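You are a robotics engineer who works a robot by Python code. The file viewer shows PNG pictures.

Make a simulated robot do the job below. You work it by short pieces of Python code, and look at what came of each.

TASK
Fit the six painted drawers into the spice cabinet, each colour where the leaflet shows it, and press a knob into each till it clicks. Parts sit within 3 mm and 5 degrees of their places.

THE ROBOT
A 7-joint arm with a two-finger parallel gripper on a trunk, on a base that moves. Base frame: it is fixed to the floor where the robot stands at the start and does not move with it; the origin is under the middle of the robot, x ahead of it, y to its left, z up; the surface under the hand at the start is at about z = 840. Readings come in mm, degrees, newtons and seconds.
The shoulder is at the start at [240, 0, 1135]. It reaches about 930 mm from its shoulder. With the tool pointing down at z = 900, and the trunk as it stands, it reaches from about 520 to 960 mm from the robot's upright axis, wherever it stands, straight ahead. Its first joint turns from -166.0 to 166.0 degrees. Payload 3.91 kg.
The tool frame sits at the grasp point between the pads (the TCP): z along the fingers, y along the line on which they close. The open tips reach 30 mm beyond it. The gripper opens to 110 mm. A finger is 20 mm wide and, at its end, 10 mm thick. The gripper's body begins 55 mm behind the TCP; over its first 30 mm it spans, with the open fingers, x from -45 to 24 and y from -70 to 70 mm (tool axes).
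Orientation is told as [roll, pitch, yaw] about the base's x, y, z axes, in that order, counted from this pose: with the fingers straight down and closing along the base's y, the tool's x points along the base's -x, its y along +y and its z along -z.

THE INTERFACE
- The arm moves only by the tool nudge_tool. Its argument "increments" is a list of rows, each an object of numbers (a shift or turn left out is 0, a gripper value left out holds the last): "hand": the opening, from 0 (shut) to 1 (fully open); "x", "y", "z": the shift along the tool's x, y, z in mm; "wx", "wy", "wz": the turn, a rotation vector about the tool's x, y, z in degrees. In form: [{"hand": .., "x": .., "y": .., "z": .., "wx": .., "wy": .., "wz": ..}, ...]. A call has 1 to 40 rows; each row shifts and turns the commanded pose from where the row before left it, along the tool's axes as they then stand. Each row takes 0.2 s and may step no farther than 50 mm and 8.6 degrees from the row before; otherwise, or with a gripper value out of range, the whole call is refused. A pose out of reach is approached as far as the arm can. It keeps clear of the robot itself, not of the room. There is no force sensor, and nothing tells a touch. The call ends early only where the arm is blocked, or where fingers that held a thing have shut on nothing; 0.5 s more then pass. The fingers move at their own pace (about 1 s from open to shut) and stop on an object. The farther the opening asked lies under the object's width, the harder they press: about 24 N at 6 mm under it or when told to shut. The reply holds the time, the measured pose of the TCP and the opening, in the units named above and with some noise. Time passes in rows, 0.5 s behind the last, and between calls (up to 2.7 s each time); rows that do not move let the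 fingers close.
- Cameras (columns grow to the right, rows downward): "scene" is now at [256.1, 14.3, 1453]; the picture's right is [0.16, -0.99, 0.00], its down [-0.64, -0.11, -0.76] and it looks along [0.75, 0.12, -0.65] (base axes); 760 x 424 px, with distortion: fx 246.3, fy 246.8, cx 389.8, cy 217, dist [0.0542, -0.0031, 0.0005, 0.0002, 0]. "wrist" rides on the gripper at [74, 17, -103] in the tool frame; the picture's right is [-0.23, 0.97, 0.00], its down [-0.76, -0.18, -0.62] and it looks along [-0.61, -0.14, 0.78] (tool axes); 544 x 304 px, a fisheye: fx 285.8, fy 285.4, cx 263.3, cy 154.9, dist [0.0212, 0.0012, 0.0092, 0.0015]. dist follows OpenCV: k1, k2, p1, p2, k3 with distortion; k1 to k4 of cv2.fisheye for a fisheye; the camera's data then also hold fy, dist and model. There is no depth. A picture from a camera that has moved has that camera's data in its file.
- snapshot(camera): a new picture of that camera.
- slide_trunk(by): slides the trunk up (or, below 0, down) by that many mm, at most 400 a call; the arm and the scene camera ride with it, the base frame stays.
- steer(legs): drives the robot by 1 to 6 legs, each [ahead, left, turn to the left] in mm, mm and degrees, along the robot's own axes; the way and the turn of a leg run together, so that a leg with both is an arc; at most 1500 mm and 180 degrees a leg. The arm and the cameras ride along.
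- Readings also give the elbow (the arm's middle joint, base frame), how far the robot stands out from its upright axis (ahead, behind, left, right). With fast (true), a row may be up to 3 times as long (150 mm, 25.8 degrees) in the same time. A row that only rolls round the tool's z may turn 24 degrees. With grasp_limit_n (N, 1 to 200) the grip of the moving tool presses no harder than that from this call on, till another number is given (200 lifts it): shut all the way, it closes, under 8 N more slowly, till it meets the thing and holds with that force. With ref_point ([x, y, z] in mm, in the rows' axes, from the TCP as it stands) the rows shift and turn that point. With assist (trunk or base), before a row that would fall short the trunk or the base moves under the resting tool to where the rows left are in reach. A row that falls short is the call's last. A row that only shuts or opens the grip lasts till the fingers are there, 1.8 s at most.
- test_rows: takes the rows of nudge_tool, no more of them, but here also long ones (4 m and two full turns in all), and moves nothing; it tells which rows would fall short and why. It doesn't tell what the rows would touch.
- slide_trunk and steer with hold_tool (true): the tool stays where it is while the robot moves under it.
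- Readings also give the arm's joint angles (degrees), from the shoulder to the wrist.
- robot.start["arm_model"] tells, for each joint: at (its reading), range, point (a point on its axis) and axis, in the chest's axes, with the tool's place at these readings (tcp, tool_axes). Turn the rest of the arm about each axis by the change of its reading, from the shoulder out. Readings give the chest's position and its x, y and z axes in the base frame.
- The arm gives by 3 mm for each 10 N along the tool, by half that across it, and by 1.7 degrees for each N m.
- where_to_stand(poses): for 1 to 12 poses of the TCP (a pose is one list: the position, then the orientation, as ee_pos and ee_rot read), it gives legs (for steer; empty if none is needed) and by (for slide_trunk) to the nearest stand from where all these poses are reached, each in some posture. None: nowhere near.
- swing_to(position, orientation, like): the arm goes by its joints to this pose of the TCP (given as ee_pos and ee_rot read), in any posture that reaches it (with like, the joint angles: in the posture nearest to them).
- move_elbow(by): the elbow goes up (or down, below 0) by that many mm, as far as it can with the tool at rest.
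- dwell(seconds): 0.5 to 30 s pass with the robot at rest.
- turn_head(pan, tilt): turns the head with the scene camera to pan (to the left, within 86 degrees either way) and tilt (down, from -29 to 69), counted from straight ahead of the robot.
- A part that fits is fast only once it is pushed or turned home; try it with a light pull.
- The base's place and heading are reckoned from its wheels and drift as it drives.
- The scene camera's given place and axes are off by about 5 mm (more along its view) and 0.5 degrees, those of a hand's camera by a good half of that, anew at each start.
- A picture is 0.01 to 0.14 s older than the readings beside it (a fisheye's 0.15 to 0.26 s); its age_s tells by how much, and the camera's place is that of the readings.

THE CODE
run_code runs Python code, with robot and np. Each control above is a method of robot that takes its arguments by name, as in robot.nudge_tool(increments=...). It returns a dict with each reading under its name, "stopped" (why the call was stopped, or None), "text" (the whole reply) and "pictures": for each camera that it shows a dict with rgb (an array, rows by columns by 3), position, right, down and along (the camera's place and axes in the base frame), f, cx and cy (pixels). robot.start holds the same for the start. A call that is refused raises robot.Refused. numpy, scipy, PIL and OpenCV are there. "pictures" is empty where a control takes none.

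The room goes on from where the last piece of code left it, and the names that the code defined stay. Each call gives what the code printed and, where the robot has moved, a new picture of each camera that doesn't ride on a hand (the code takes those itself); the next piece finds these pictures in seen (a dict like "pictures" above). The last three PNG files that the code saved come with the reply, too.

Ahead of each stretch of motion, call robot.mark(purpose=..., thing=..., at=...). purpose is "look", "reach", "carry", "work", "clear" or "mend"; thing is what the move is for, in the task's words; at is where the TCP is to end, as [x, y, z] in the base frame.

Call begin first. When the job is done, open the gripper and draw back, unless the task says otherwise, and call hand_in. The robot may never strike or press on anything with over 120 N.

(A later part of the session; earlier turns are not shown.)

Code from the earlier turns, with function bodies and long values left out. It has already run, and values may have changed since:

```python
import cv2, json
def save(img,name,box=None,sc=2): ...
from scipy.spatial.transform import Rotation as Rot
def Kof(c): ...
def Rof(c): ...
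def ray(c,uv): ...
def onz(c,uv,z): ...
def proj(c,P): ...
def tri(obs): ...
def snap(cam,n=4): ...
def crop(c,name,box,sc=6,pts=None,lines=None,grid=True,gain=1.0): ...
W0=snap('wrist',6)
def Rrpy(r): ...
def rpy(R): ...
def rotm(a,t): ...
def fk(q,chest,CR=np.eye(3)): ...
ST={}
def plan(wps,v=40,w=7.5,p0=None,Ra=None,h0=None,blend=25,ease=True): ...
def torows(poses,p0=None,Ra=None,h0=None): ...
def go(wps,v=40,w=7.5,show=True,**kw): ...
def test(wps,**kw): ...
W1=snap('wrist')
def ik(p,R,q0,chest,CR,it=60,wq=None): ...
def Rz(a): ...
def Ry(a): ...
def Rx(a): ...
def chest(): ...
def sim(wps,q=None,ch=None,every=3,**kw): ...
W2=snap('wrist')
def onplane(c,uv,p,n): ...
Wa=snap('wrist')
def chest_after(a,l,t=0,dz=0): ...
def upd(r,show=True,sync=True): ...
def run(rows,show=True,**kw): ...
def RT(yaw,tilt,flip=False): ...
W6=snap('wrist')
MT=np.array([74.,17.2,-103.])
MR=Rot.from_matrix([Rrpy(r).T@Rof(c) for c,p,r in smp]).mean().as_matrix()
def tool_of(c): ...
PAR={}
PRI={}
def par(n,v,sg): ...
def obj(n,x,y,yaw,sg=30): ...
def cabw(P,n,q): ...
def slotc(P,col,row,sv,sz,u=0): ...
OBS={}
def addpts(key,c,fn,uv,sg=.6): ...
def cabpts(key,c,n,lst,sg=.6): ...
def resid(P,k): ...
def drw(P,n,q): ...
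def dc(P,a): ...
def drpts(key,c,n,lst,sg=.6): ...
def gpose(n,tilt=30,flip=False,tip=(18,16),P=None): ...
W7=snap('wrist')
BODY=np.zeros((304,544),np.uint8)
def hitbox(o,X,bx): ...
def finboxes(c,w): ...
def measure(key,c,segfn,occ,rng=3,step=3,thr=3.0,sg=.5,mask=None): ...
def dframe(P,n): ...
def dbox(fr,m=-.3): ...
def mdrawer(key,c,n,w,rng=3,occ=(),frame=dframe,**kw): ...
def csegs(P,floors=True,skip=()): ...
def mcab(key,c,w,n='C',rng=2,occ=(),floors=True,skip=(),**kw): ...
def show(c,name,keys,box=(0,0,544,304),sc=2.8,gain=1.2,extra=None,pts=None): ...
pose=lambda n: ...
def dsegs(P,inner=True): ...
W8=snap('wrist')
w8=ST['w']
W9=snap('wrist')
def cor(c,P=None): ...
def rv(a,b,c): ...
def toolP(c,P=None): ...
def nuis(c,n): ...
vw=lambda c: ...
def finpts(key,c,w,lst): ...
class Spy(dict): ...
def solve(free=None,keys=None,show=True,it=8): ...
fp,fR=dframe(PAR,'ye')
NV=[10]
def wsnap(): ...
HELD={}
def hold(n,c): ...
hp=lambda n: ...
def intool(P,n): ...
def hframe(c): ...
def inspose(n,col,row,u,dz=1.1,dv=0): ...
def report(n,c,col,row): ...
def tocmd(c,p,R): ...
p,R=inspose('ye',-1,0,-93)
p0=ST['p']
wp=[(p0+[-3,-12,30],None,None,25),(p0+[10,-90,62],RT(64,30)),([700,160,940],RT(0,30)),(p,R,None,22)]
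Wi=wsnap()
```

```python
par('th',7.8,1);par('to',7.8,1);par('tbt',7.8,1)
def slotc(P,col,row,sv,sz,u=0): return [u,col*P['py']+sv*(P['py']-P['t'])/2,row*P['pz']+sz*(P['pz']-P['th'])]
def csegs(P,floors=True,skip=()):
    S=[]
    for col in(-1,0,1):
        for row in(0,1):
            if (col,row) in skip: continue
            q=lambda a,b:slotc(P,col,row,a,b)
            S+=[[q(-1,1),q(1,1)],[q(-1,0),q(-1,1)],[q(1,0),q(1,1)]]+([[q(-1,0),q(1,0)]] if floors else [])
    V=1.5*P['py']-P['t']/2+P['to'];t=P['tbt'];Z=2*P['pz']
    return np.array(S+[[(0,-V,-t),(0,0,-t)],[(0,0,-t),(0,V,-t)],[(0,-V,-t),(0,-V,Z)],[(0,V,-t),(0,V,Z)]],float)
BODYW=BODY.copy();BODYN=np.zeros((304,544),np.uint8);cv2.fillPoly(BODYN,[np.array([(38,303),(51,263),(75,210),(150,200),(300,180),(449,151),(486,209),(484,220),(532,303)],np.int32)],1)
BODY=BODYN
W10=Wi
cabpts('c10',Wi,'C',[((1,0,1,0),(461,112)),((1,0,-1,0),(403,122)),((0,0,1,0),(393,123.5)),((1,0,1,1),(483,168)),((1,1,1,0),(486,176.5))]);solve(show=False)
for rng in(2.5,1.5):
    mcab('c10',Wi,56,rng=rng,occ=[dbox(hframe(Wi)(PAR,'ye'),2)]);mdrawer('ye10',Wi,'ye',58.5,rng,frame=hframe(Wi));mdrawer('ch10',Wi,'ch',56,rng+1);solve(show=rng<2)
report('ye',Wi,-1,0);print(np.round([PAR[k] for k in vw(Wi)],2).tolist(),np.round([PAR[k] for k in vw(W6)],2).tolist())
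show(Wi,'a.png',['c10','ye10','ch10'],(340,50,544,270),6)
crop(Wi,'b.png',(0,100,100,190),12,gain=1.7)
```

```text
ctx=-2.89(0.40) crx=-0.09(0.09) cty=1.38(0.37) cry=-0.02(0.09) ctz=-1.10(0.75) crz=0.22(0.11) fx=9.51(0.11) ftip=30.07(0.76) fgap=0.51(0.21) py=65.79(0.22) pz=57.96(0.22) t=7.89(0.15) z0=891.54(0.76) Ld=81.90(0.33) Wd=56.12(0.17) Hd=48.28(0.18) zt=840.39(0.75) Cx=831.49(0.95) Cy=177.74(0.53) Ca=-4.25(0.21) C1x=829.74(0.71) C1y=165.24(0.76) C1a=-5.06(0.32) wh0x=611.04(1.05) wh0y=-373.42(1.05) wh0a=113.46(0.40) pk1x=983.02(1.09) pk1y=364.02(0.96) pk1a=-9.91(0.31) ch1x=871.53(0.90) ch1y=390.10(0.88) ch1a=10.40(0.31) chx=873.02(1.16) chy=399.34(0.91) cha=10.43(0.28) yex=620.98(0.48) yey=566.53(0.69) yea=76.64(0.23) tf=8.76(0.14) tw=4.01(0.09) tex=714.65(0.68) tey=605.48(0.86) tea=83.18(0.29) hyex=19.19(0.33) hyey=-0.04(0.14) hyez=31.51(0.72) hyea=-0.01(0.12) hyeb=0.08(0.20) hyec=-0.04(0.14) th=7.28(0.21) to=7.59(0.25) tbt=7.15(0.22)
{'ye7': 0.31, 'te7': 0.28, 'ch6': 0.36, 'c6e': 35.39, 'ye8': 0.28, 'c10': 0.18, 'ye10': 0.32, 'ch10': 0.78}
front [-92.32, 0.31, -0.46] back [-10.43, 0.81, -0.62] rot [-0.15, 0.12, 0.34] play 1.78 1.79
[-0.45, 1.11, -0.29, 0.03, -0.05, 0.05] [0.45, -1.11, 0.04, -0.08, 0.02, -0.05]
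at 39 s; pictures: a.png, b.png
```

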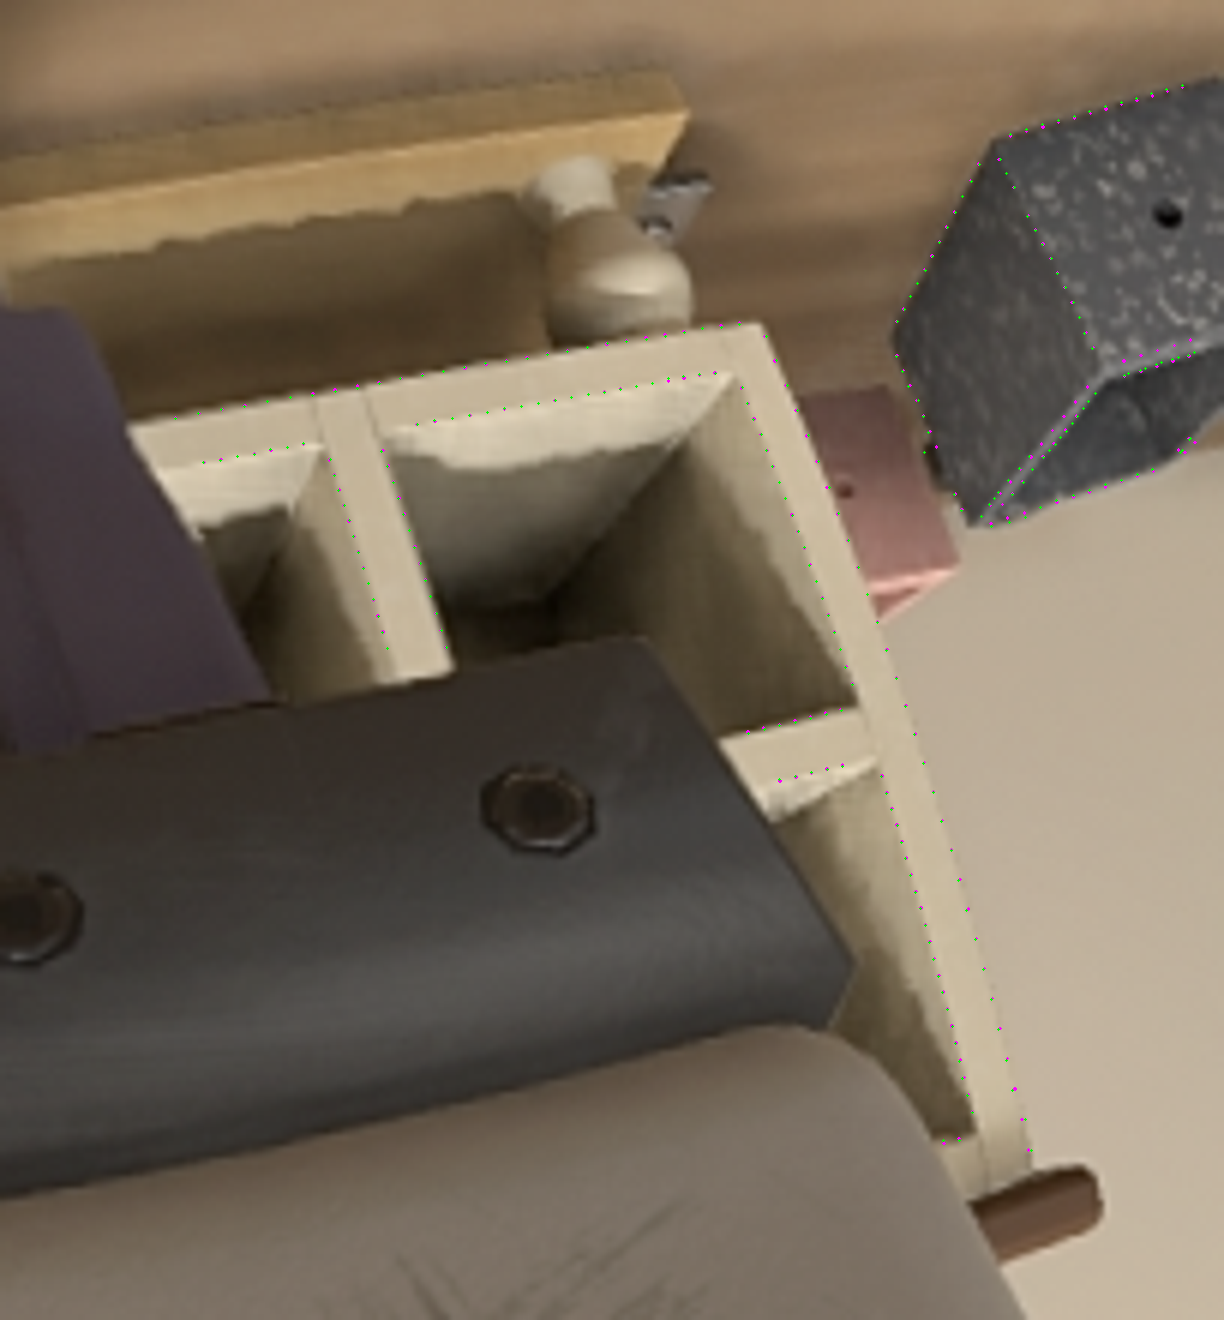

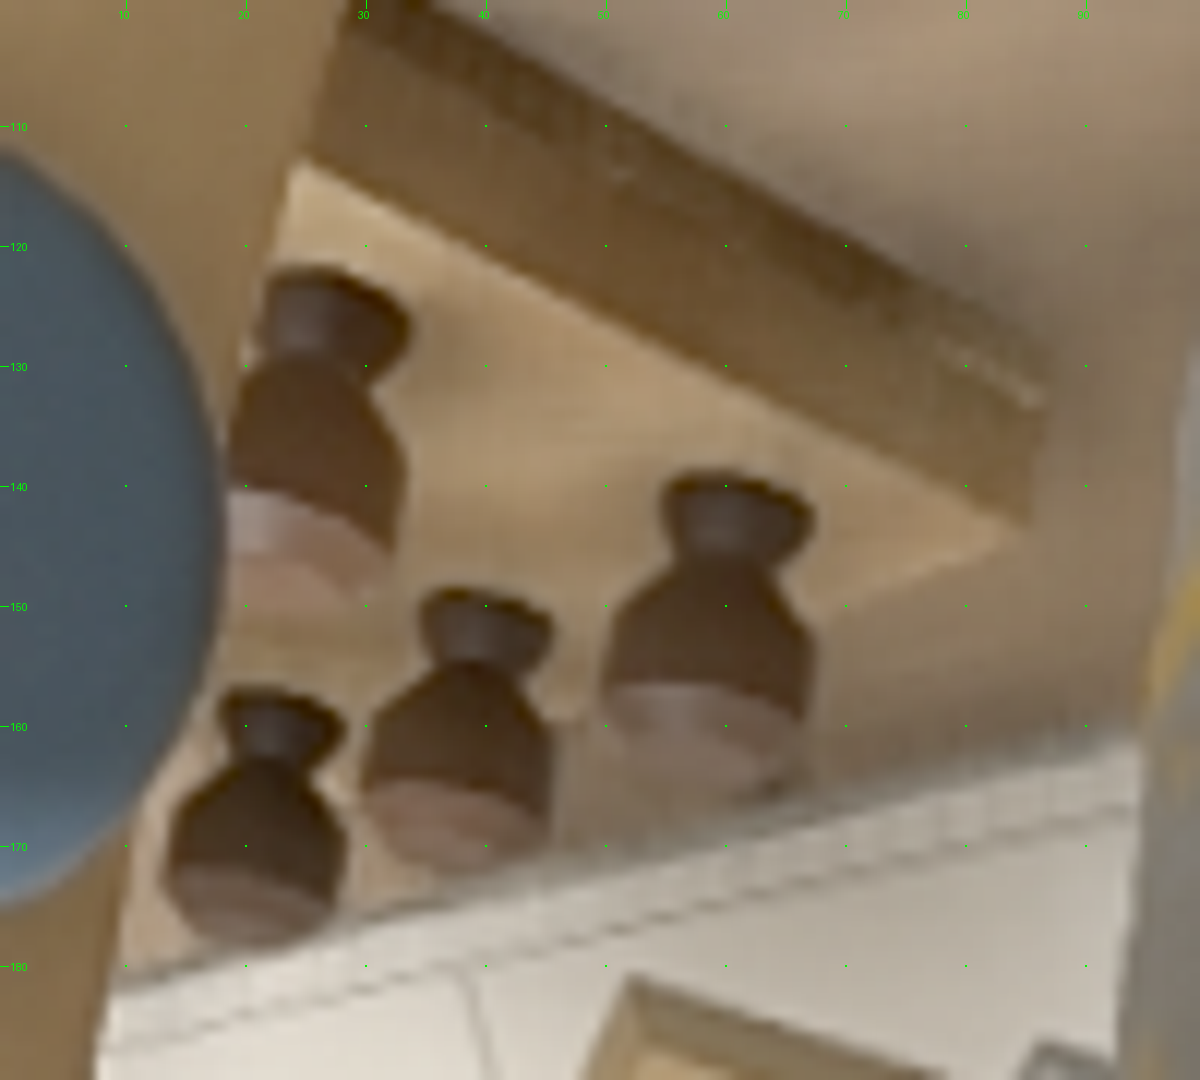

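```python
def report(n,c,col,row):
    p,R=hframe(c)(PAR,n);C=Rz(PAR['Ca']);o=cabw(PAR,'C',[0,col*PAR['py'],row*PAR['pz']])
    print('front',(C.T@(p-o)).round(2).tolist(),'back',(C.T@(p+R[:,0]*PAR['Ld']-o)).round(2).tolist(),'rot',Rot.from_matrix(C.T@R).as_rotvec(degrees=True).round(2).tolist(),'play',round(PAR['py']-PAR['t']-PAR['Wd'],2),round(PAR['pz']-PAR['th']-PAR['Hd'],2))
OBS.pop('c6')
for k in('_x','_y','_z'):PRI['W6'+k]=(0,1.2)
for i in range(2):
    mcab('c6e',W6,110,rng=1.5);mcab('c10',Wi,56,rng=1.5,occ=[dbox(hframe(Wi)(PAR,'ye'),2)]);mdrawer('ch10',Wi,'ch',56,1.5);solve(show=i==1)
report('ye',Wi,-1,0);print(np.round([PAR[k] for k in vw(Wi)],2).tolist(),np.round([PAR[k] for k in vw(W6)],2).tolist())
# slot depth from the inner back corner
C=Rz(PAR['Ca']);o=cabw(PAR,'C',[0,0,0]);print(C.T@(onz(cor(Wi),(432,149),PAR['z0'])-o))
```

```text
ctx=-3.00(0.41) crx=-0.09(0.10) cty=1.36(0.37) cry=0.02(0.10) ctz=-1.01(0.75) crz=0.22(0.11) fx=9.50(0.11) ftip=30.18(0.76) fgap=0.50(0.21) py=65.59(0.27) pz=57.79(0.29) t=7.84(0.23) z0=891.75(0.77) Ld=81.89(0.33) Wd=56.07(0.18) Hd=48.21(0.18) zt=840.35(0.75) Cx=831.22(1.15) Cy=177.01(0.63) Ca=-4.36(0.23) C1x=829.60(0.72) C1y=165.26(0.77) C1a=-5.04(0.32) wh0x=610.85(1.06) wh0y=-373.38(1.06) wh0a=113.46(0.40) pk1x=982.79(1.10) pk1y=363.87(0.97) pk1a=-9.89(0.31) ch1x=871.33(0.90) ch1y=389.90(0.89) ch1a=10.42(0.31) chx=872.96(1.28) chy=398.28(1.05) cha=10.48(0.27) yex=620.96(0.48) yey=566.51(0.69) yea=76.65(0.23) tf=8.77(0.14) tw=4.01(0.09) tex=714.52(0.68) tey=605.37(0.86) tea=83.18(0.29) hyex=19.22(0.33) hyey=-0.03(0.14) hyez=31.49(0.72) hyea=-0.01(0.12) hyeb=0.11(0.20) hyec=-0.04(0.14) th=7.24(0.30) to=7.70(0.22) tbt=7.12(0.22)
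{'ye7': 0.3, 'te7': 0.27, 'ch6': 0.34, 'c6e': 0.31, 'ye8': 0.28, 'c10': 0.18, 'ye10': 0.32, 'ch10': 0.29}
front [-91.74, 0.1, -0.48] back [-9.86, 0.73, -0.7] rot [-0.16, 0.16, 0.44] play 1.68 2.34
[-0.21, 0.51, -0.1, 0.02, -0.04, 0.03] [0.84, -2.03, -0.14, -0.08, 0.04, -0.03]
[87.4 97.6  0. ]
at 39 s; pictures: none, as the robot has not moved
```

```python
PLACED={}
def pframe(P,n):
    col,row=PLACED[n];return cabw(P,'C',[P['p'+n+'u'],col*P['py']+P['p'+n+'v'],row*P['pz']]),Rz(P['Ca'])
def lookin(n,col,row,name='a.png',full=False,floors=True):
    c=wsnap();k=c['_n']
    for rng in(3.5,2,1.5):
        occ=[dbox(hframe(c)(PAR,n),2)]+[dbox(pframe(PAR,m),1.5) for m in PLACED]
        mcab('c'+k,c,c['w'],rng=rng,occ=occ,skip=tuple(PLACED.values()),floors=floors);mdrawer('d'+k,c,n,c['w']+2.5,rng,frame=hframe(c))
        solve(vw(c)+hp(n),['c'+k,'d'+k],show=False)
    solve(show=('C','p','z0','ct','cr','h'+n),it=4);print('nuis',np.round([PAR[x] for x in vw(c)],2).tolist(),'npts',len(OBS['c'+k][2]));report(n,c,col,row)
    show(c,name,['c'+k,'d'+k],sc=2.2);return c
p,R=tocmd(Wi,*inspose('ye',-1,0,-84.5));go([(p,R)],v=10)
Wi=lookin('ye',-1,0)
```

```text
None t 39.6 pos [741.7, 119.3, 929.3] rot [-0.1, -29.7, -4.2] w 56.3 err [-0.8  0.4  0.3] [-0.2  0.3  0.4] 
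   q [30.0, 100.8, -99.2, 141.3, 62.0, -87.5, 114.3] elb [702.6, -220.2, 1196.3] chest [291.6, -38.7, 1132.7] base [154.5, -26.8, -4.5]
ctx=-2.87(0.40) crx=-0.09(0.09) cty=1.32(0.36) cry=-0.02(0.09) ctz=-0.98(0.75) crz=0.17(0.11) py=65.59(0.26) pz=57.75(0.27) z0=891.95(0.75) Cx=831.68(1.07) Cy=177.41(0.50) Ca=-4.35(0.22) C1x=829.55(0.71) C1y=165.42(0.76) C1a=-5.03(0.32) pk1x=982.76(1.07) pk1y=364.10(0.95) pk1a=-9.83(0.31) hyex=19.25(0.33) hyey=-0.05(0.13) hyez=31.50(0.72) hyea=-0.04(0.11) hyeb=0.16(0.18) hyec=-0.06(0.13)
{'ch6': 0.34, 'c6e': 0.32, 'ye8': 0.28, 'c10': 0.18, 'ye10': 0.31, 'ch10': 0.29, 'cW11': 0.21, 'dW11': 0.36}
nuis [-0.46, -0.3, -0.57, -0.08, 0.0, 0.03] npts 174
front [-86.67, -0.6, -0.25] back [-4.75, -0.61, -0.62] rot [-0.2, 0.26, -0.01] play 1.68 2.38
at 40 s; pictures: scene, a.png
```

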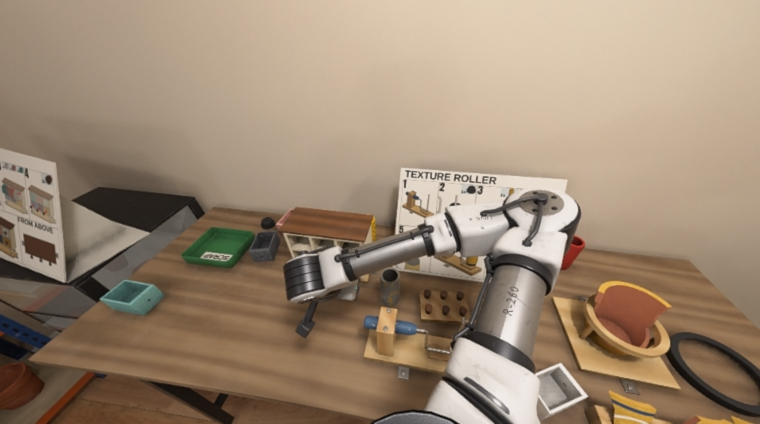

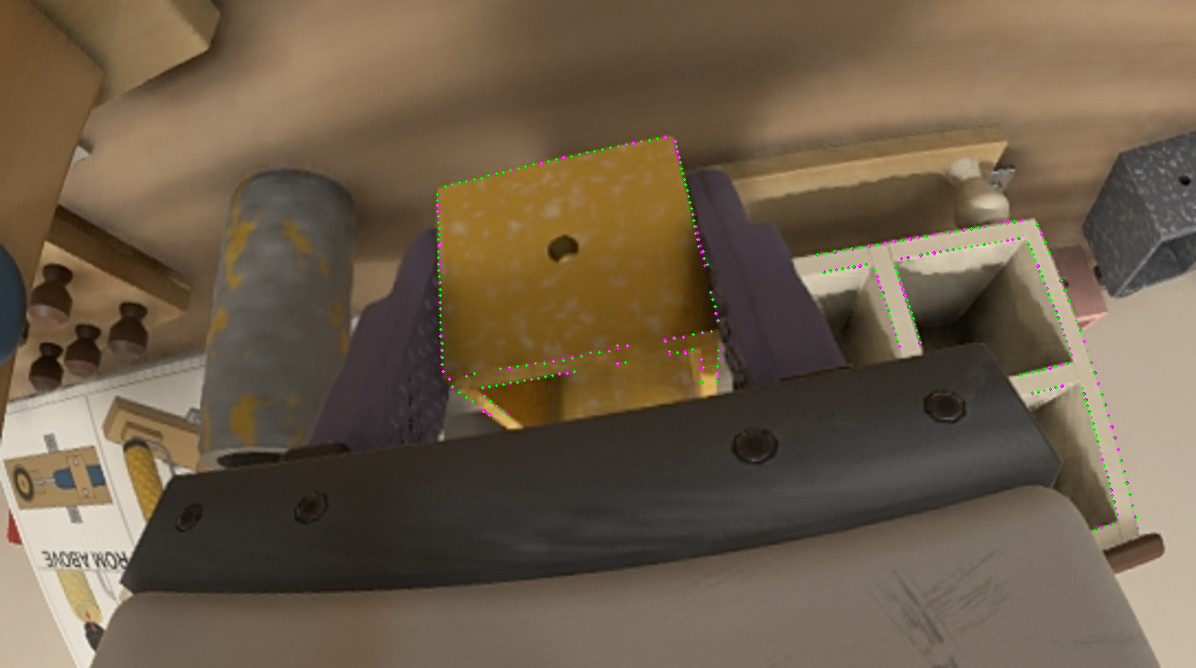

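```python
def bpose(n,col,row,u,dv=0,dz=0,pit=0,yaw=0):
    t,M=intool(PAR,n);D=Rz(PAR['Ca']+yaw)@Ry(-pit);R=D@M.T
    B=cabw(PAR,'C',[u,col*PAR['py']+dv,row*PAR['pz']+(PAR['pz']-PAR['th'])/2+dz])
    return B-D@[PAR['Ld'],0,PAR['Hd']/2]-R@t,R
def enter(n,col,row,c,sd=1,m=1.5):
    seq=[(-3.8,m,m,2.5,2),(-2,m,m,4,3),(0,m,m,4,3),(1.5,m,m,4,3),(2,m/3,m/3,4,3),(2.4,-m/3,-m/3,4,3),(2.8,-m*.9,-m,4,3),(3.5,-m-.3,-m-.5,4,3),(5,-m,-m,4,3),(7.5,-1,-1.2,3.5,2.6)]
    run(torows([(*tocmd(c,*bpose(n,col,row,u,sd*a,b,pi,sd*yw)),ST['hand']) for u,a,b,pi,yw in seq]))
enter('ye',-1,0,Wi)
Wi=lookin('ye',-1,0)
```

```text
None t 42.0 pos [751.5, 113.9, 925.3] rot [0.1, -34.0, -1.7] w 56.3 err [-2.2  0.1  1. ] [-0.3 -0.3  0.4] 
   q [31.0, 101.7, -102.1, 142.4, 55.3, -85.5, 113.7] elb [700.9, -223.5, 1199.2] chest [291.8, -38.4, 1133.1] base [154.6, -26.8, -4.5]
ctx=-2.72(0.39) crx=-0.10(0.09) cty=1.23(0.35) cry=-0.07(0.09) ctz=-1.04(0.74) crz=0.12(0.11) py=65.59(0.25) pz=57.80(0.26) z0=891.98(0.73) Cx=832.19(1.03) Cy=177.43(0.44) Ca=-4.40(0.21) C1x=829.61(0.70) C1y=165.65(0.75) C1a=-5.00(0.32) pk1x=982.81(1.06) pk1y=364.44(0.94) pk1a=-9.82(0.31) hyex=19.28(0.33) hyey=-0.06(0.12) hyez=31.44(0.71) hyea=-0.05(0.10) hyeb=0.19(0.16) hyec=-0.08(0.13)
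{'ye8': 0.28, 'c10': 0.19, 'ye10': 0.31, 'ch10': 0.3, 'cW11': 0.2, 'dW11': 0.36, 'cW12': 0.26, 'dW12': 0.26}
nuis [-0.89, 0.29, -0.02, -0.08, -0.05, 0.12] npts 179
front [-73.79, -3.84, -3.69] back [7.89, 0.17, 2.17] rot [0.05, -4.1, 2.8] play 1.66 2.41
at 42 s; pictures: scene, a.png
```

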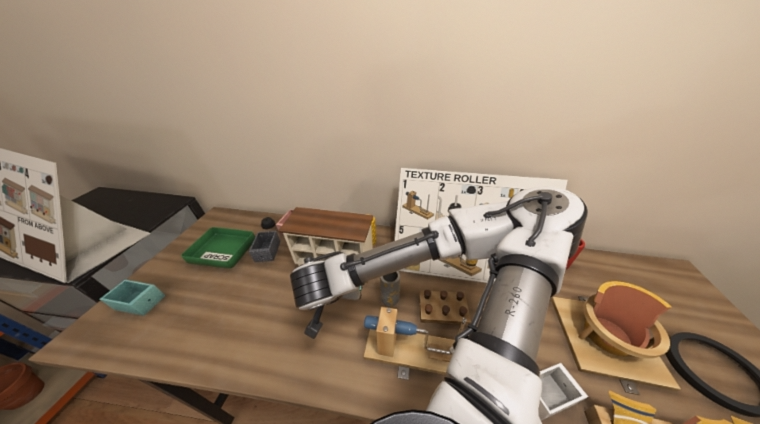

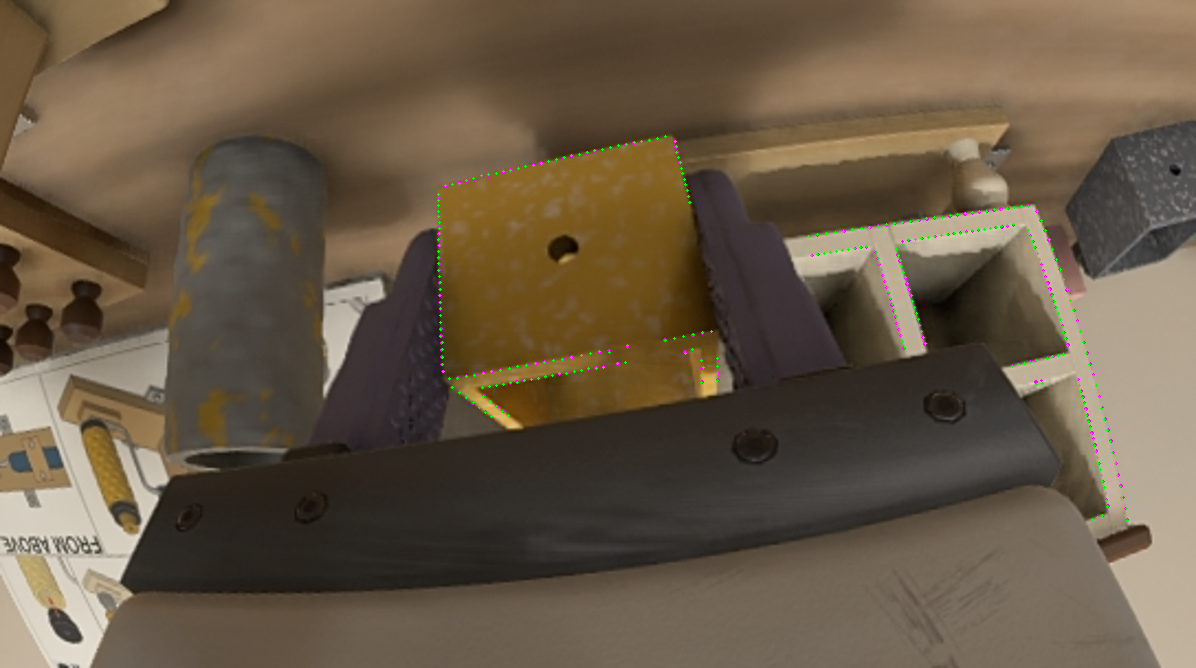

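```python
def slide(n,col,row,c,front=-29,sd=1,dz=0,dv=0):
    ue=PAR['Ld']+front
    seq=[(11,2.3,1.7),(16,1,.7),(23,0,0)]+[(u,0,0) for u in np.linspace(23,ue-3,4)[1:]]+[(ue,0,0)]
    run(torows([(*tocmd(c,*bpose(n,col,row,u,dv,dz,pi,sd*yw)),ST['hand']) for u,pi,yw in seq]))
slide('ye',-1,0,Wi,front=-30.5,dz=.3)
Wi=lookin('ye',-1,0)
```

```text
None t 43.8 pos [799.0, 114.5, 930.0] rot [0.2, -29.7, -4.5] w 56.3 err [-0.8  0.3  0.5] [-0.2 -0.1  0.5] 
   q [31.9, 101.2, -99.7, 133.2, 62.1, -82.0, 106.0] elb [696.1, -229.3, 1195.6] chest [291.8, -38.1, 1133.4] base [154.5, -26.8, -4.5]
ctx=-2.70(0.39) crx=-0.11(0.08) cty=1.20(0.34) cry=-0.07(0.08) ctz=-1.02(0.74) crz=0.11(0.11) py=65.49(0.24) pz=57.76(0.23) z0=892.02(0.71) Cx=831.75(0.92) Cy=177.38(0.38) Ca=-4.34(0.18) C1x=829.62(0.70) C1y=165.73(0.74) C1a=-4.98(0.32) pk1x=982.75(1.04) pk1y=364.44(0.93) pk1a=-9.82(0.31) hyex=19.29(0.32) hyey=-0.05(0.12) hyez=31.41(0.71) hyea=-0.05(0.09) hyeb=0.18(0.15) hyec=-0.09(0.13)
{'ye10': 0.31, 'ch10': 0.29, 'cW11': 0.2, 'dW11': 0.36, 'cW12': 0.27, 'dW12': 0.26, 'cW13': 0.25, 'dW13': 0.29}
nuis [0.53, 0.06, 0.41, 0.03, -0.03, -0.06] npts 267
front [-28.3, -0.05, 0.93] back [53.68, -0.38, 0.61] rot [0.12, 0.23, -0.23] play 1.6 2.34
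at 44 s; pictures: scene, a.png
```

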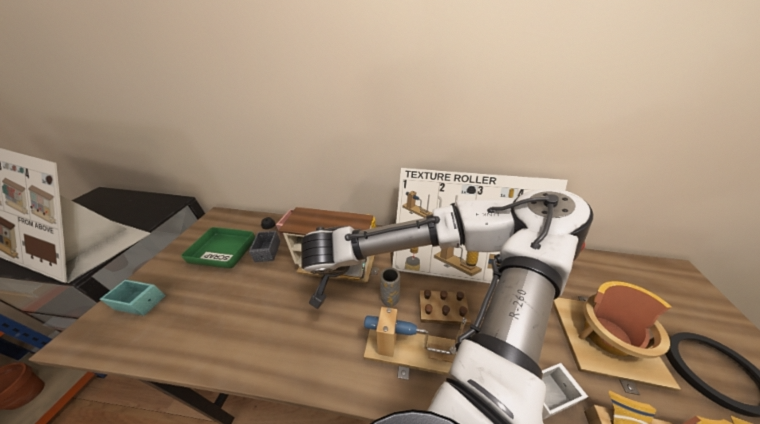

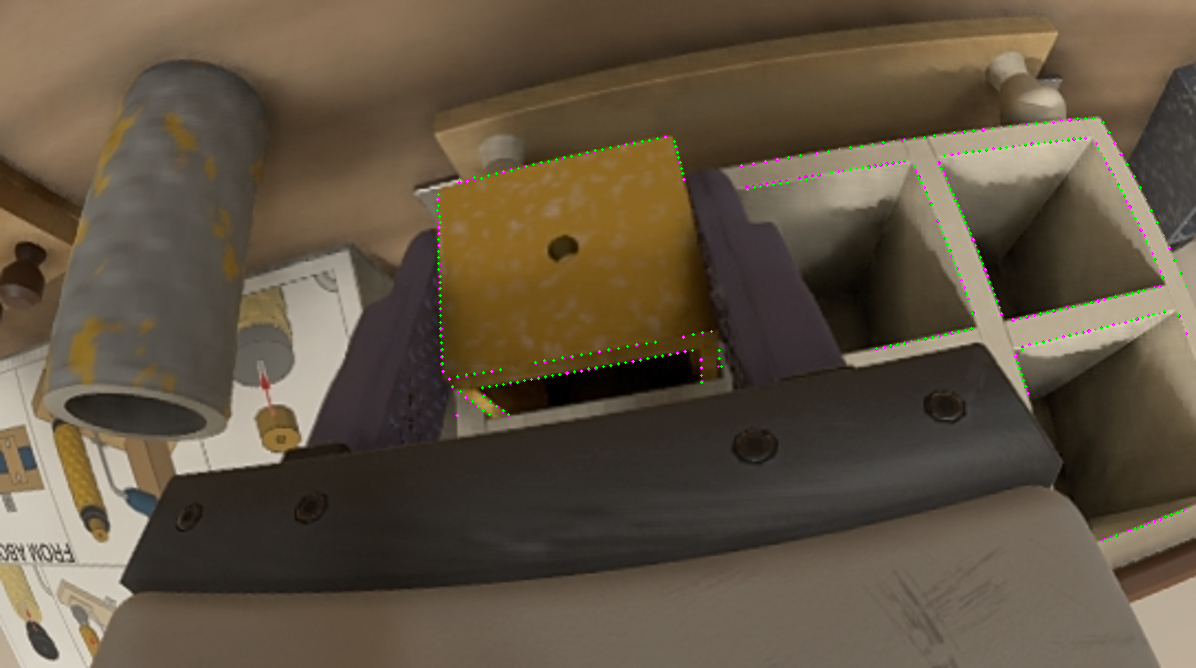

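```python
def tipu(p,R):
    C=Rz(PAR['Ca']);o=cabw(PAR,'C',[0,0,0]);return max((C.T@(p+R@[sx*PAR['fx'],0,PAR['ftip']]-o))[0] for sx in(1,-1))
def pushhome(n,c,thing,end=1.5,dz=4):
    eu=Rz(PAR['Ca'])[:,0];u0=tipu(*toolP(c));fr=(hframe(c)(PAR,n)[0]-cabw(PAR,'C',[0,0,0]))@eu
    p=ST['p'];R=ST['R'];P=lambda u,z=dz:p+eu*(u-u0)+[0,0,z]
    robot.mark(purpose='work',thing=thing,at=P(end).round().tolist())
    b=fr-6
    ps=[(p,R,.6),(P(u0-6,1),R,.6),(P((u0+b)/2-4,3),R,.6),(P(b),R,.6),(P(b),R,.3)]+[(P(u),R,.3) for u in [b+4,b+9]+list(np.linspace(b+9,end-5,int((end-14-b)/8)+2)[1:])+[end-2,end]]
    run(torows(ps))
def lookplaced(n=None,slot=None,name='a.png',u0=0):
    c=wsnap();k=c['_n']
    if n: PLACED[n]=slot;par('p'+n+'u',u0,3);par('p'+n+'v',0,.7)
    for rng in(3,1.5):
        mcab('c'+k,c,c['w'],rng=rng,occ=[dbox(pframe(PAR,m),1.5) for m in PLACED],skip=tuple(PLACED.values()));solve(vw(c),['c'+k],show=False)
    print('nuis',np.round([PAR[x] for x in vw(c)],2).tolist(),'tip u',round(tipu(*toolP(c)),2))
    show(c,name,['c'+k],sc=2.6);return c
pushhome('ye',Wi,'yellow drawer')
Wp=lookplaced('ye',(-1,0))
```

```text
None t 47.6 pos [802.4, 114.1, 933.0] rot [0.3, -29.5, -4.8] w 33.3 err [-2.8  0.3 -0.5] [-0.1  0.1  0.2] 
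   q [32.0, 101.5, -99.2, 132.5, 63.0, -81.8, 105.4] elb [696.2, -229.1, 1200.0] chest [291.6, -38.1, 1133.5] base [154.4, -26.8, -4.5]
nuis [0.77, 1.0, -0.03, -0.02, -0.04, -0.06] tip u -0.31
at 48 s; pictures: scene, a.png
```

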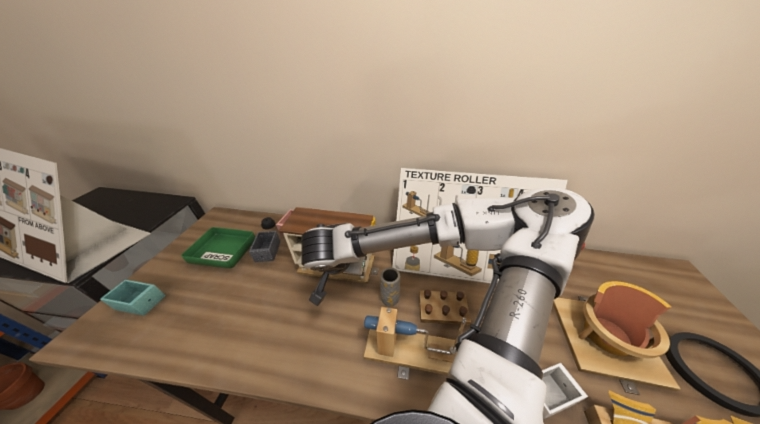

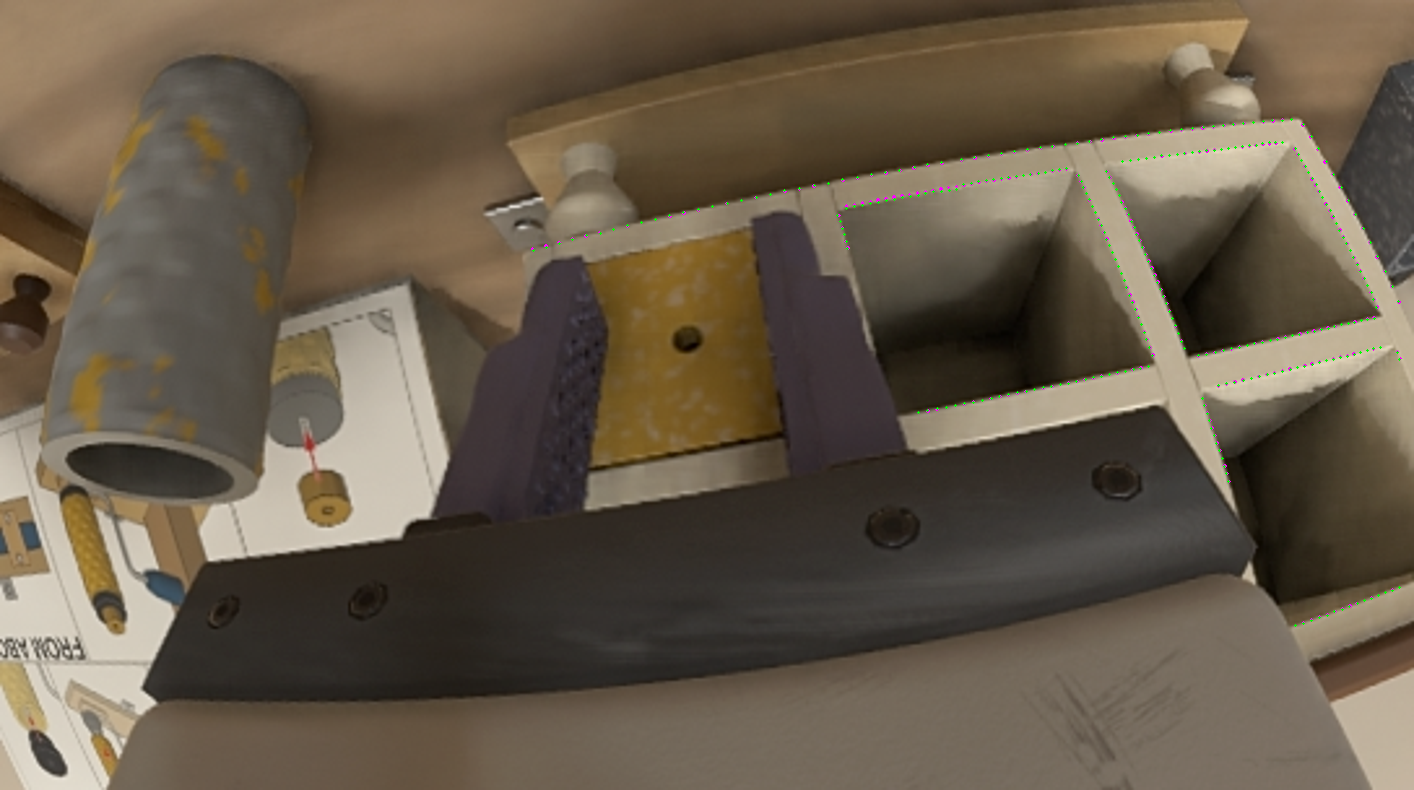

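```python
p,R=gpose('ch',tip=(18,18))
robot.mark(purpose='reach',thing='charcoal drawer',at=p.round().tolist())
eu=Rz(PAR['Ca'])[:,0];ev=Rz(PAR['Ca'])[:,1]
wp=[(ST['p']-eu*28+[0,0,5],None,None,20),([785,320,955],RT(6,30),.66),(p-70*R[:,2],R,.66,30)]
print(test(wp)['text']);go(wp,v=42)
Wg=wsnap()
for rng in(4,2):mdrawer('g'+Wg['_n'],Wg,'ch',Wg['w'],rng);solve(vw(Wg)+pose('ch'),show=rng==2)
show(Wg,'a.png',['g'+Wg['_n']]);crop(Wg,'b.png',(0,0,544,304),2.8,gain=1.4)
fp,fR=dframe(PAR,'ch');print((onz(cor(W6),[(479,8),(458,68)],840.4)-fp)@fR)
```

```text
11 rows
every row is in reach
None t 50.2 pos [840.5, 390.6, 944.7] rot [-0.4, -30.2, 10.8] w 72.2 err [-1.5 -2.2 -0.5] [-0.3 -0.3  0. ] 
   q [-9.0, 97.8, -99.0, 93.3, 66.9, -80.1, 91.1] elb [747.1, 12.4, 1176.2] chest [290.6, -38.6, 1132.4] base [154.6, -26.8, -4.5]
chx=873.45(0.20) chy=398.79(0.17) cha=10.40(0.17)
{'cW11': 0.2, 'dW11': 0.36, 'cW12': 0.27, 'dW12': 0.26, 'cW13': 0.25, 'dW13': 0.29, 'cW14': 0.27, 'gW15': 0.63}
[[-14.3  83.4  -0.2]
 [108.1  60.3  -0.2]]
at 50 s; pictures: scene, a.png, b.png
```

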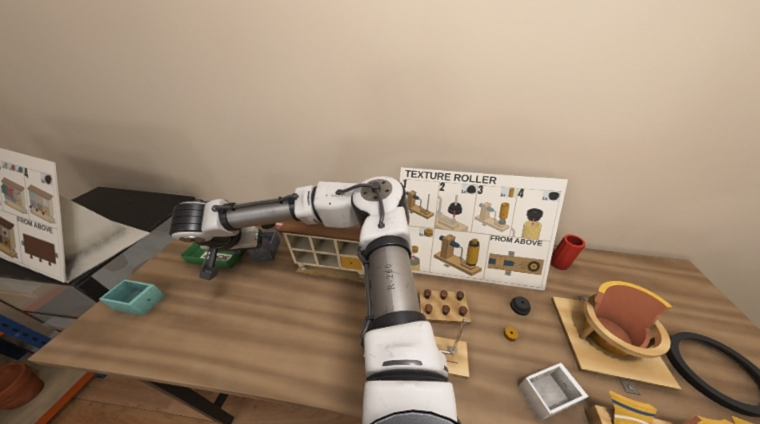

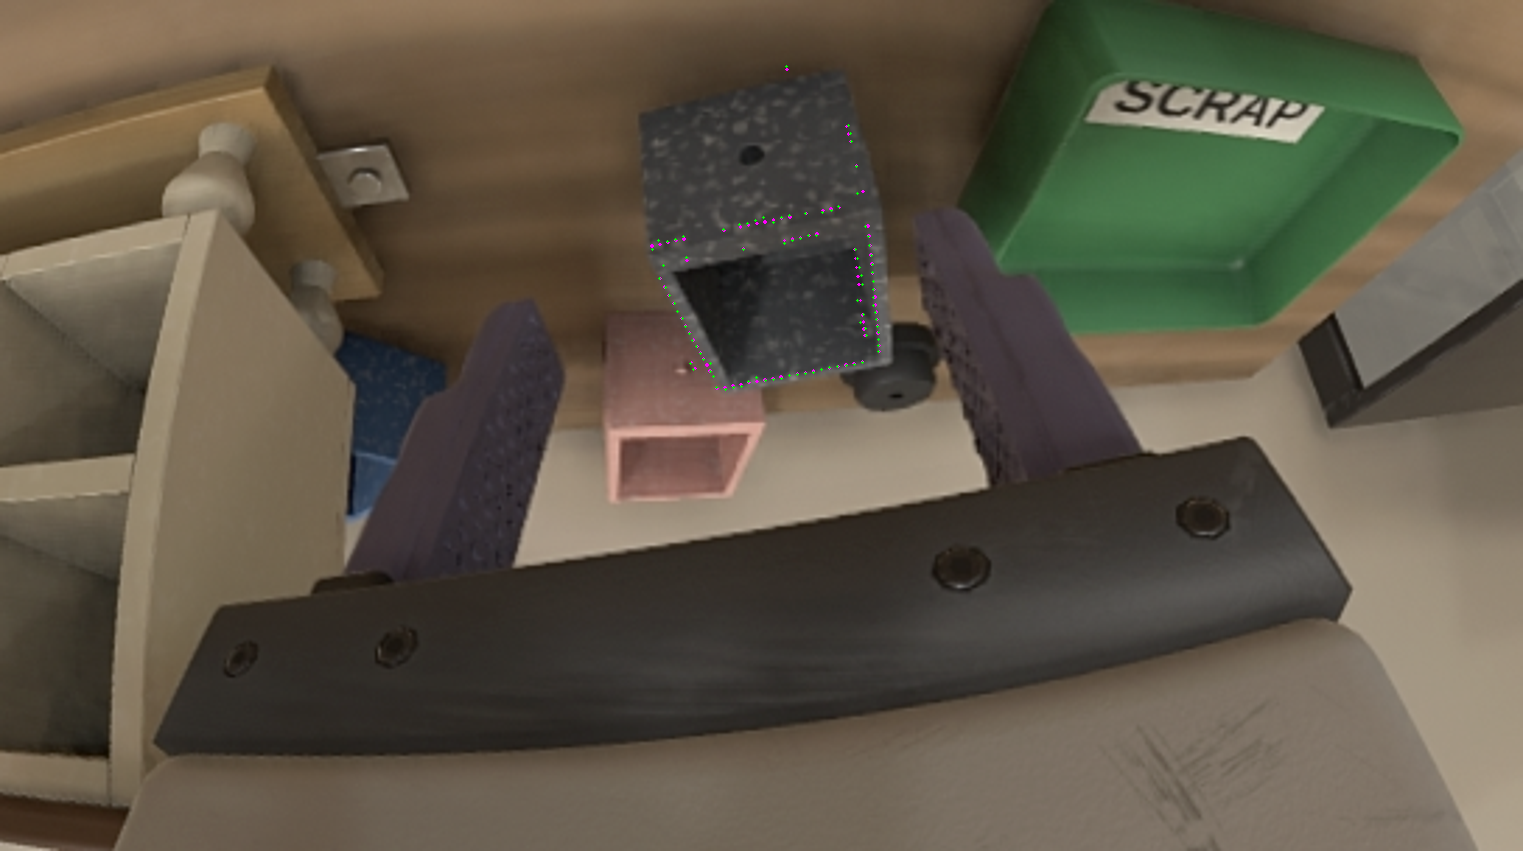

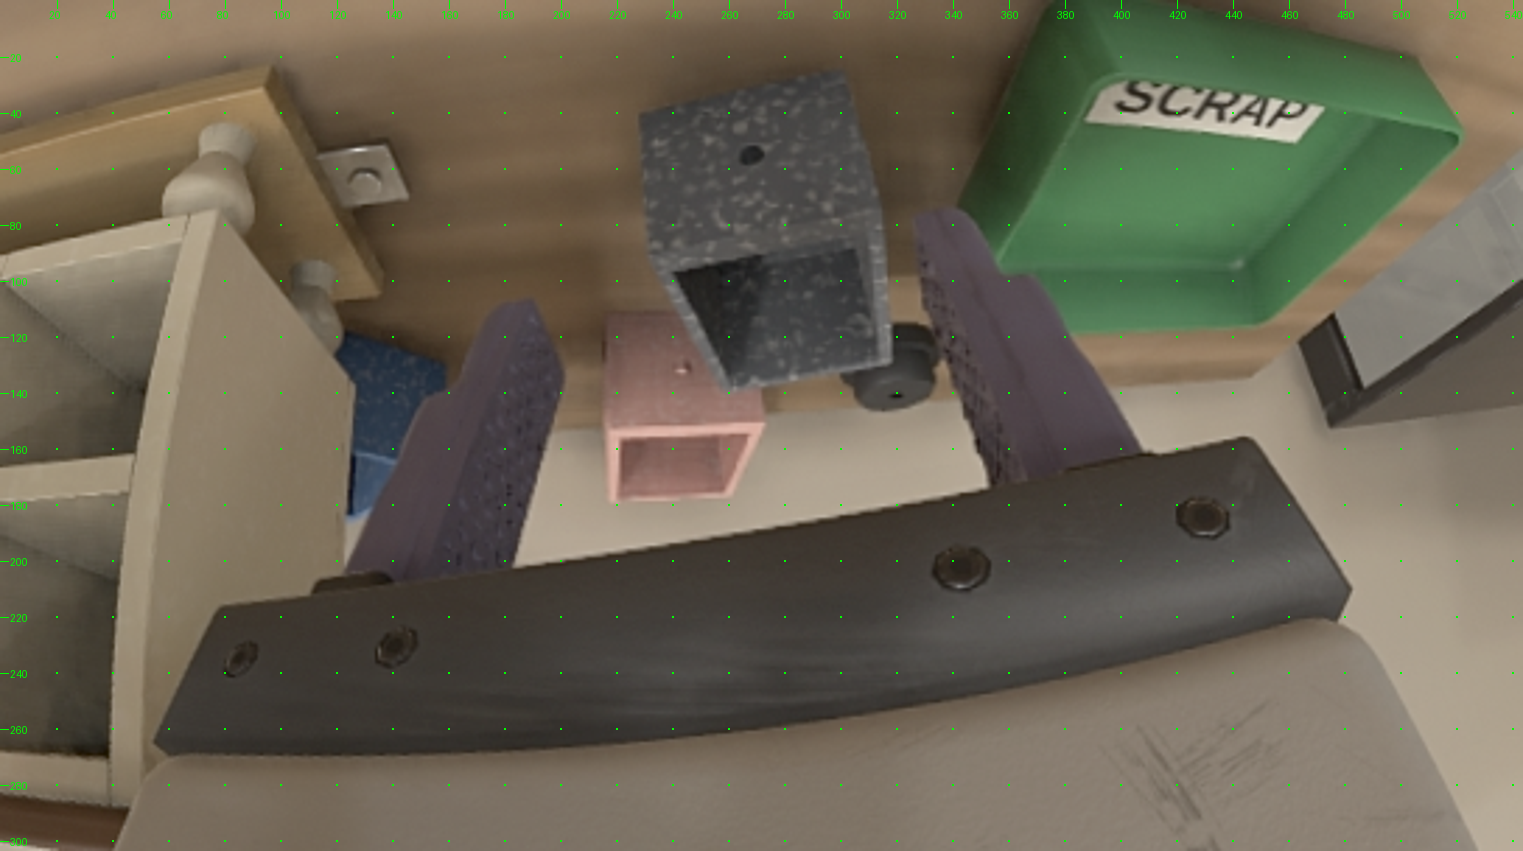

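```python
W15=Wg;k='gW15';obj('pk',984,375,-9.5)
drpts(k,Wg,'ch',[((0,-1,0),(228,40.5)),((0,1,0),(301,24.5)),((0,1,1),(315.5,75)),((1,-1,1),(260,139.3)),((1,1,1),(318,128.3))])
drpts('pk15',Wg,'pk',[((0,-1,0),(216.5,111)),((0,-1,1),(215.3,153)),((0,1,1),(272.7,150.5)),((1,-1,1),(217,178.5)),((1,1,1),(261,177))])
solve(vw(Wg)+pose('ch')+pose('pk'),show=False)
for rng in(3,1.5):
    mdrawer(k,Wg,'ch',Wg['w'],1.5);mdrawer('pk15',Wg,'pk',Wg['w'],1.5,[dbox(dframe(PAR,'ch'),2)]);mcab('c15',Wg,Wg['w'],rng=rng);solve(show=('C','p','z','ct','cr','ch') if rng<2 else False,it=6)
print(np.round([PAR[x] for x in vw(Wg)],2).tolist())
show(Wg,'a.png',[k,'pk15','c15'])
```

```text
ctx=-2.36(0.37) crx=-0.01(0.07) cty=1.82(0.28) cry=-0.14(0.07) ctz=-1.64(0.71) crz=0.34(0.08) py=65.13(0.16) pz=57.44(0.15) z0=893.50(0.65) zt=839.89(0.68) Cx=830.31(0.69) Cy=176.84(0.29) Ca=-4.58(0.14) C1x=829.91(0.69) C1y=164.82(0.69) C1a=-5.03(0.32) pk1x=984.56(0.94) pk1y=363.45(0.84) pk1a=-10.08(0.31) ch1x=872.68(0.78) ch1y=389.94(0.78) ch1a=10.24(0.30) chx=876.27(0.78) chy=400.21(0.53) cha=10.17(0.20) pkx=987.07(1.08) pky=377.68(0.62) pka=-9.67(0.30)
{'cW12': 0.27, 'dW12': 0.27, 'cW13': 0.24, 'dW13': 0.29, 'cW14': 0.26, 'gW15': 0.62, 'pk15': 0.44, 'c15': 0.55}
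[-0.9, 0.08, -0.58, -0.03, -0.03, -0.16]
at 50 s; pictures: a.png
```

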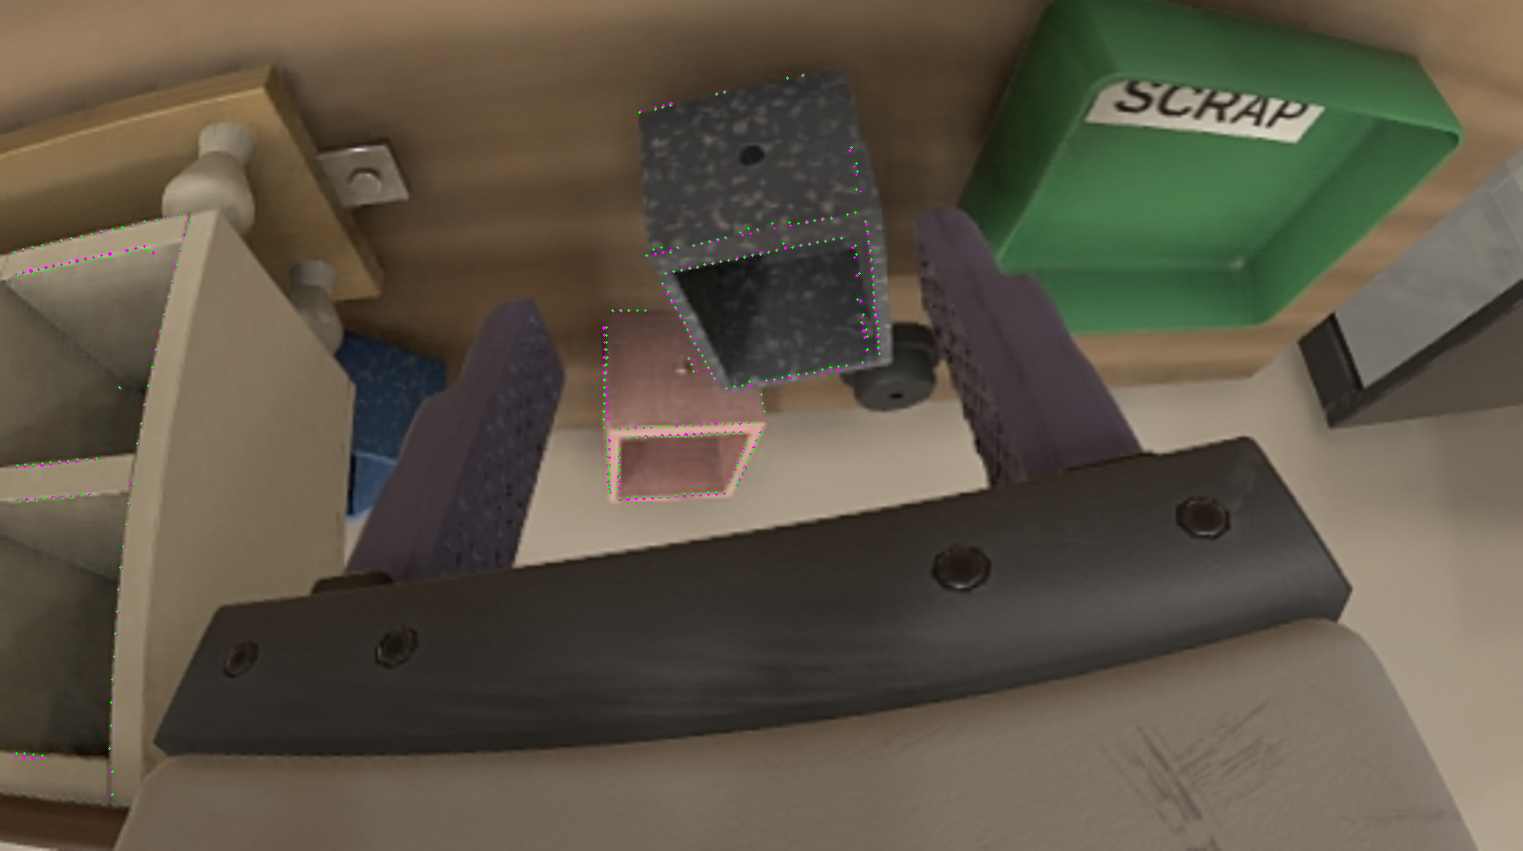

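```python
par('kf',0,1);par('kcx',0,2);par('kcy',0,2);par('kk',0,1)
def cor(c,P=None):
    P=PAR if P is None else P
    p,R=toolP(c,P);d={k:c[k] for k in('rgb','model')};M=R@rv(P['crx'],P['cry'],P['crz'])@MR
    s_=1+P['kf']/100;d.update(f=c['f']*s_,fy=c['fy']*s_,cx=c['cx']+P['kcx'],cy=c['cy']+P['kcy'],dist=c['dist']+[P['kk']/100,0,0,0])
    d['position']=p+R@(MT+[P['ctx'],P['cty'],P['ctz']]);d['right'],d['down'],d['along']=M.T;return d
def man15():
    drpts('gW15',W15,'ch',[((0,-1,0),(228,40.5)),((0,1,0),(301,24.5)),((0,1,1),(315.5,75)),((1,-1,1),(260,139.3)),((1,1,1),(318,128.3))]*5)
    cabpts('c15',W15,'C',[((1,0,1,0),(65,86)),((1,0,1,1),(48,162)),((1,1,1,0),(46.5,175.5)),((1,1,1,1),(39.5,270))]*3)
man15();solve(show=('C','p','z','ct','cr','ch','k'),it=12)
for n in ['W6','W7','W8']+['W%d'%i for i in range(10,16)]:print(n,np.round([PAR[n+x] for x in('_x','_y','_z','_a','_b','_c')],2).tolist())
print({k:round(float(np.sqrt(np.mean(resid(PAR,k)**2))*OBS[k][4]),2) for k in OBS})
show(Wg,'a.png',[k,'pk15','c15'],extra=np.r_[cabw(PAR,'C',csegs(PAR)),drw(PAR,'ch',dsegs(PAR))])
```

```text
ctx=-2.69(0.47) crx=0.43(0.15) cty=1.81(0.32) cry=-0.09(0.16) ctz=-1.71(0.82) crz=0.63(0.13) py=66.39(0.17) pz=58.41(0.15) z0=892.22(0.65) zt=839.95(0.69) Cx=833.27(0.71) Cy=177.81(0.31) Ca=-4.52(0.15) C1x=830.18(0.71) C1y=164.22(0.71) C1a=-5.26(0.31) pk1x=986.44(1.08) pk1y=364.01(0.95) pk1a=-10.05(0.32) ch1x=873.64(0.87) ch1y=390.63(0.82) ch1a=10.25(0.31) chx=876.94(0.77) chy=403.01(0.54) cha=10.18(0.18) pkx=988.57(1.07) pky=376.05(0.65) pka=-9.76(0.31) kf=-0.34(0.27) kcx=-2.54(1.10) kcy=0.07(0.84) kk=-0.22(0.19)
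{'cW12': 0.25, 'dW12': 0.27, 'cW13': 0.23, 'dW13': 0.29, 'cW14': 0.26, 'gW15': 0.76, 'pk15': 0.44, 'c15': 0.47}
W6 [0.91, -0.69, 1.14, 0.04, -0.0, -0.0]
W7 [-0.01, 0.6, 0.42, -0.13, 0.04, 0.0]
W8 [0.01, -0.6, -1.16, -0.01, 0.01, -0.0]
W10 [0.34, 0.73, 0.11, 0.07, 0.04, 0.02]
W11 [-0.26, -0.27, -0.69, -0.04, 0.04, 0.0]
W12 [-0.99, 0.39, -0.18, -0.08, -0.03, 0.13]
W13 [0.84, -0.05, 0.61, 0.04, -0.02, -0.08]
W14 [1.12, 0.87, 0.24, -0.03, -0.04, -0.07]
W15 [-1.28, -1.51, -0.17, -0.05, -0.1, -0.12]
{'f2': 0.27, 'f0': 0.25, 'c1': 0.42, 'ca': 0.87, 'wh0': 0.39, 'pk2': 0.36, 'pka': 0.63, 'ch2': 0.3, 'cha': 0.64, 'ye7': 0.34, 'te7': 0.32, 'ch6': 0.41, 'c6e': 0.31, 'ye8': 0.28, 'c10': 0.2, 'ye10': 0.31, 'ch10': 0.32, 'cW11': 0.21, 'dW11': 0.36, 'cW12': 0.25, 'dW12': 0.27, 'cW13': 0.23, 'dW13': 0.29, 'cW14': 0.26, 'gW15': 0.76, 'pk15': 0.44, 'c15': 0.47}
at 50 s; pictures: a.png
```

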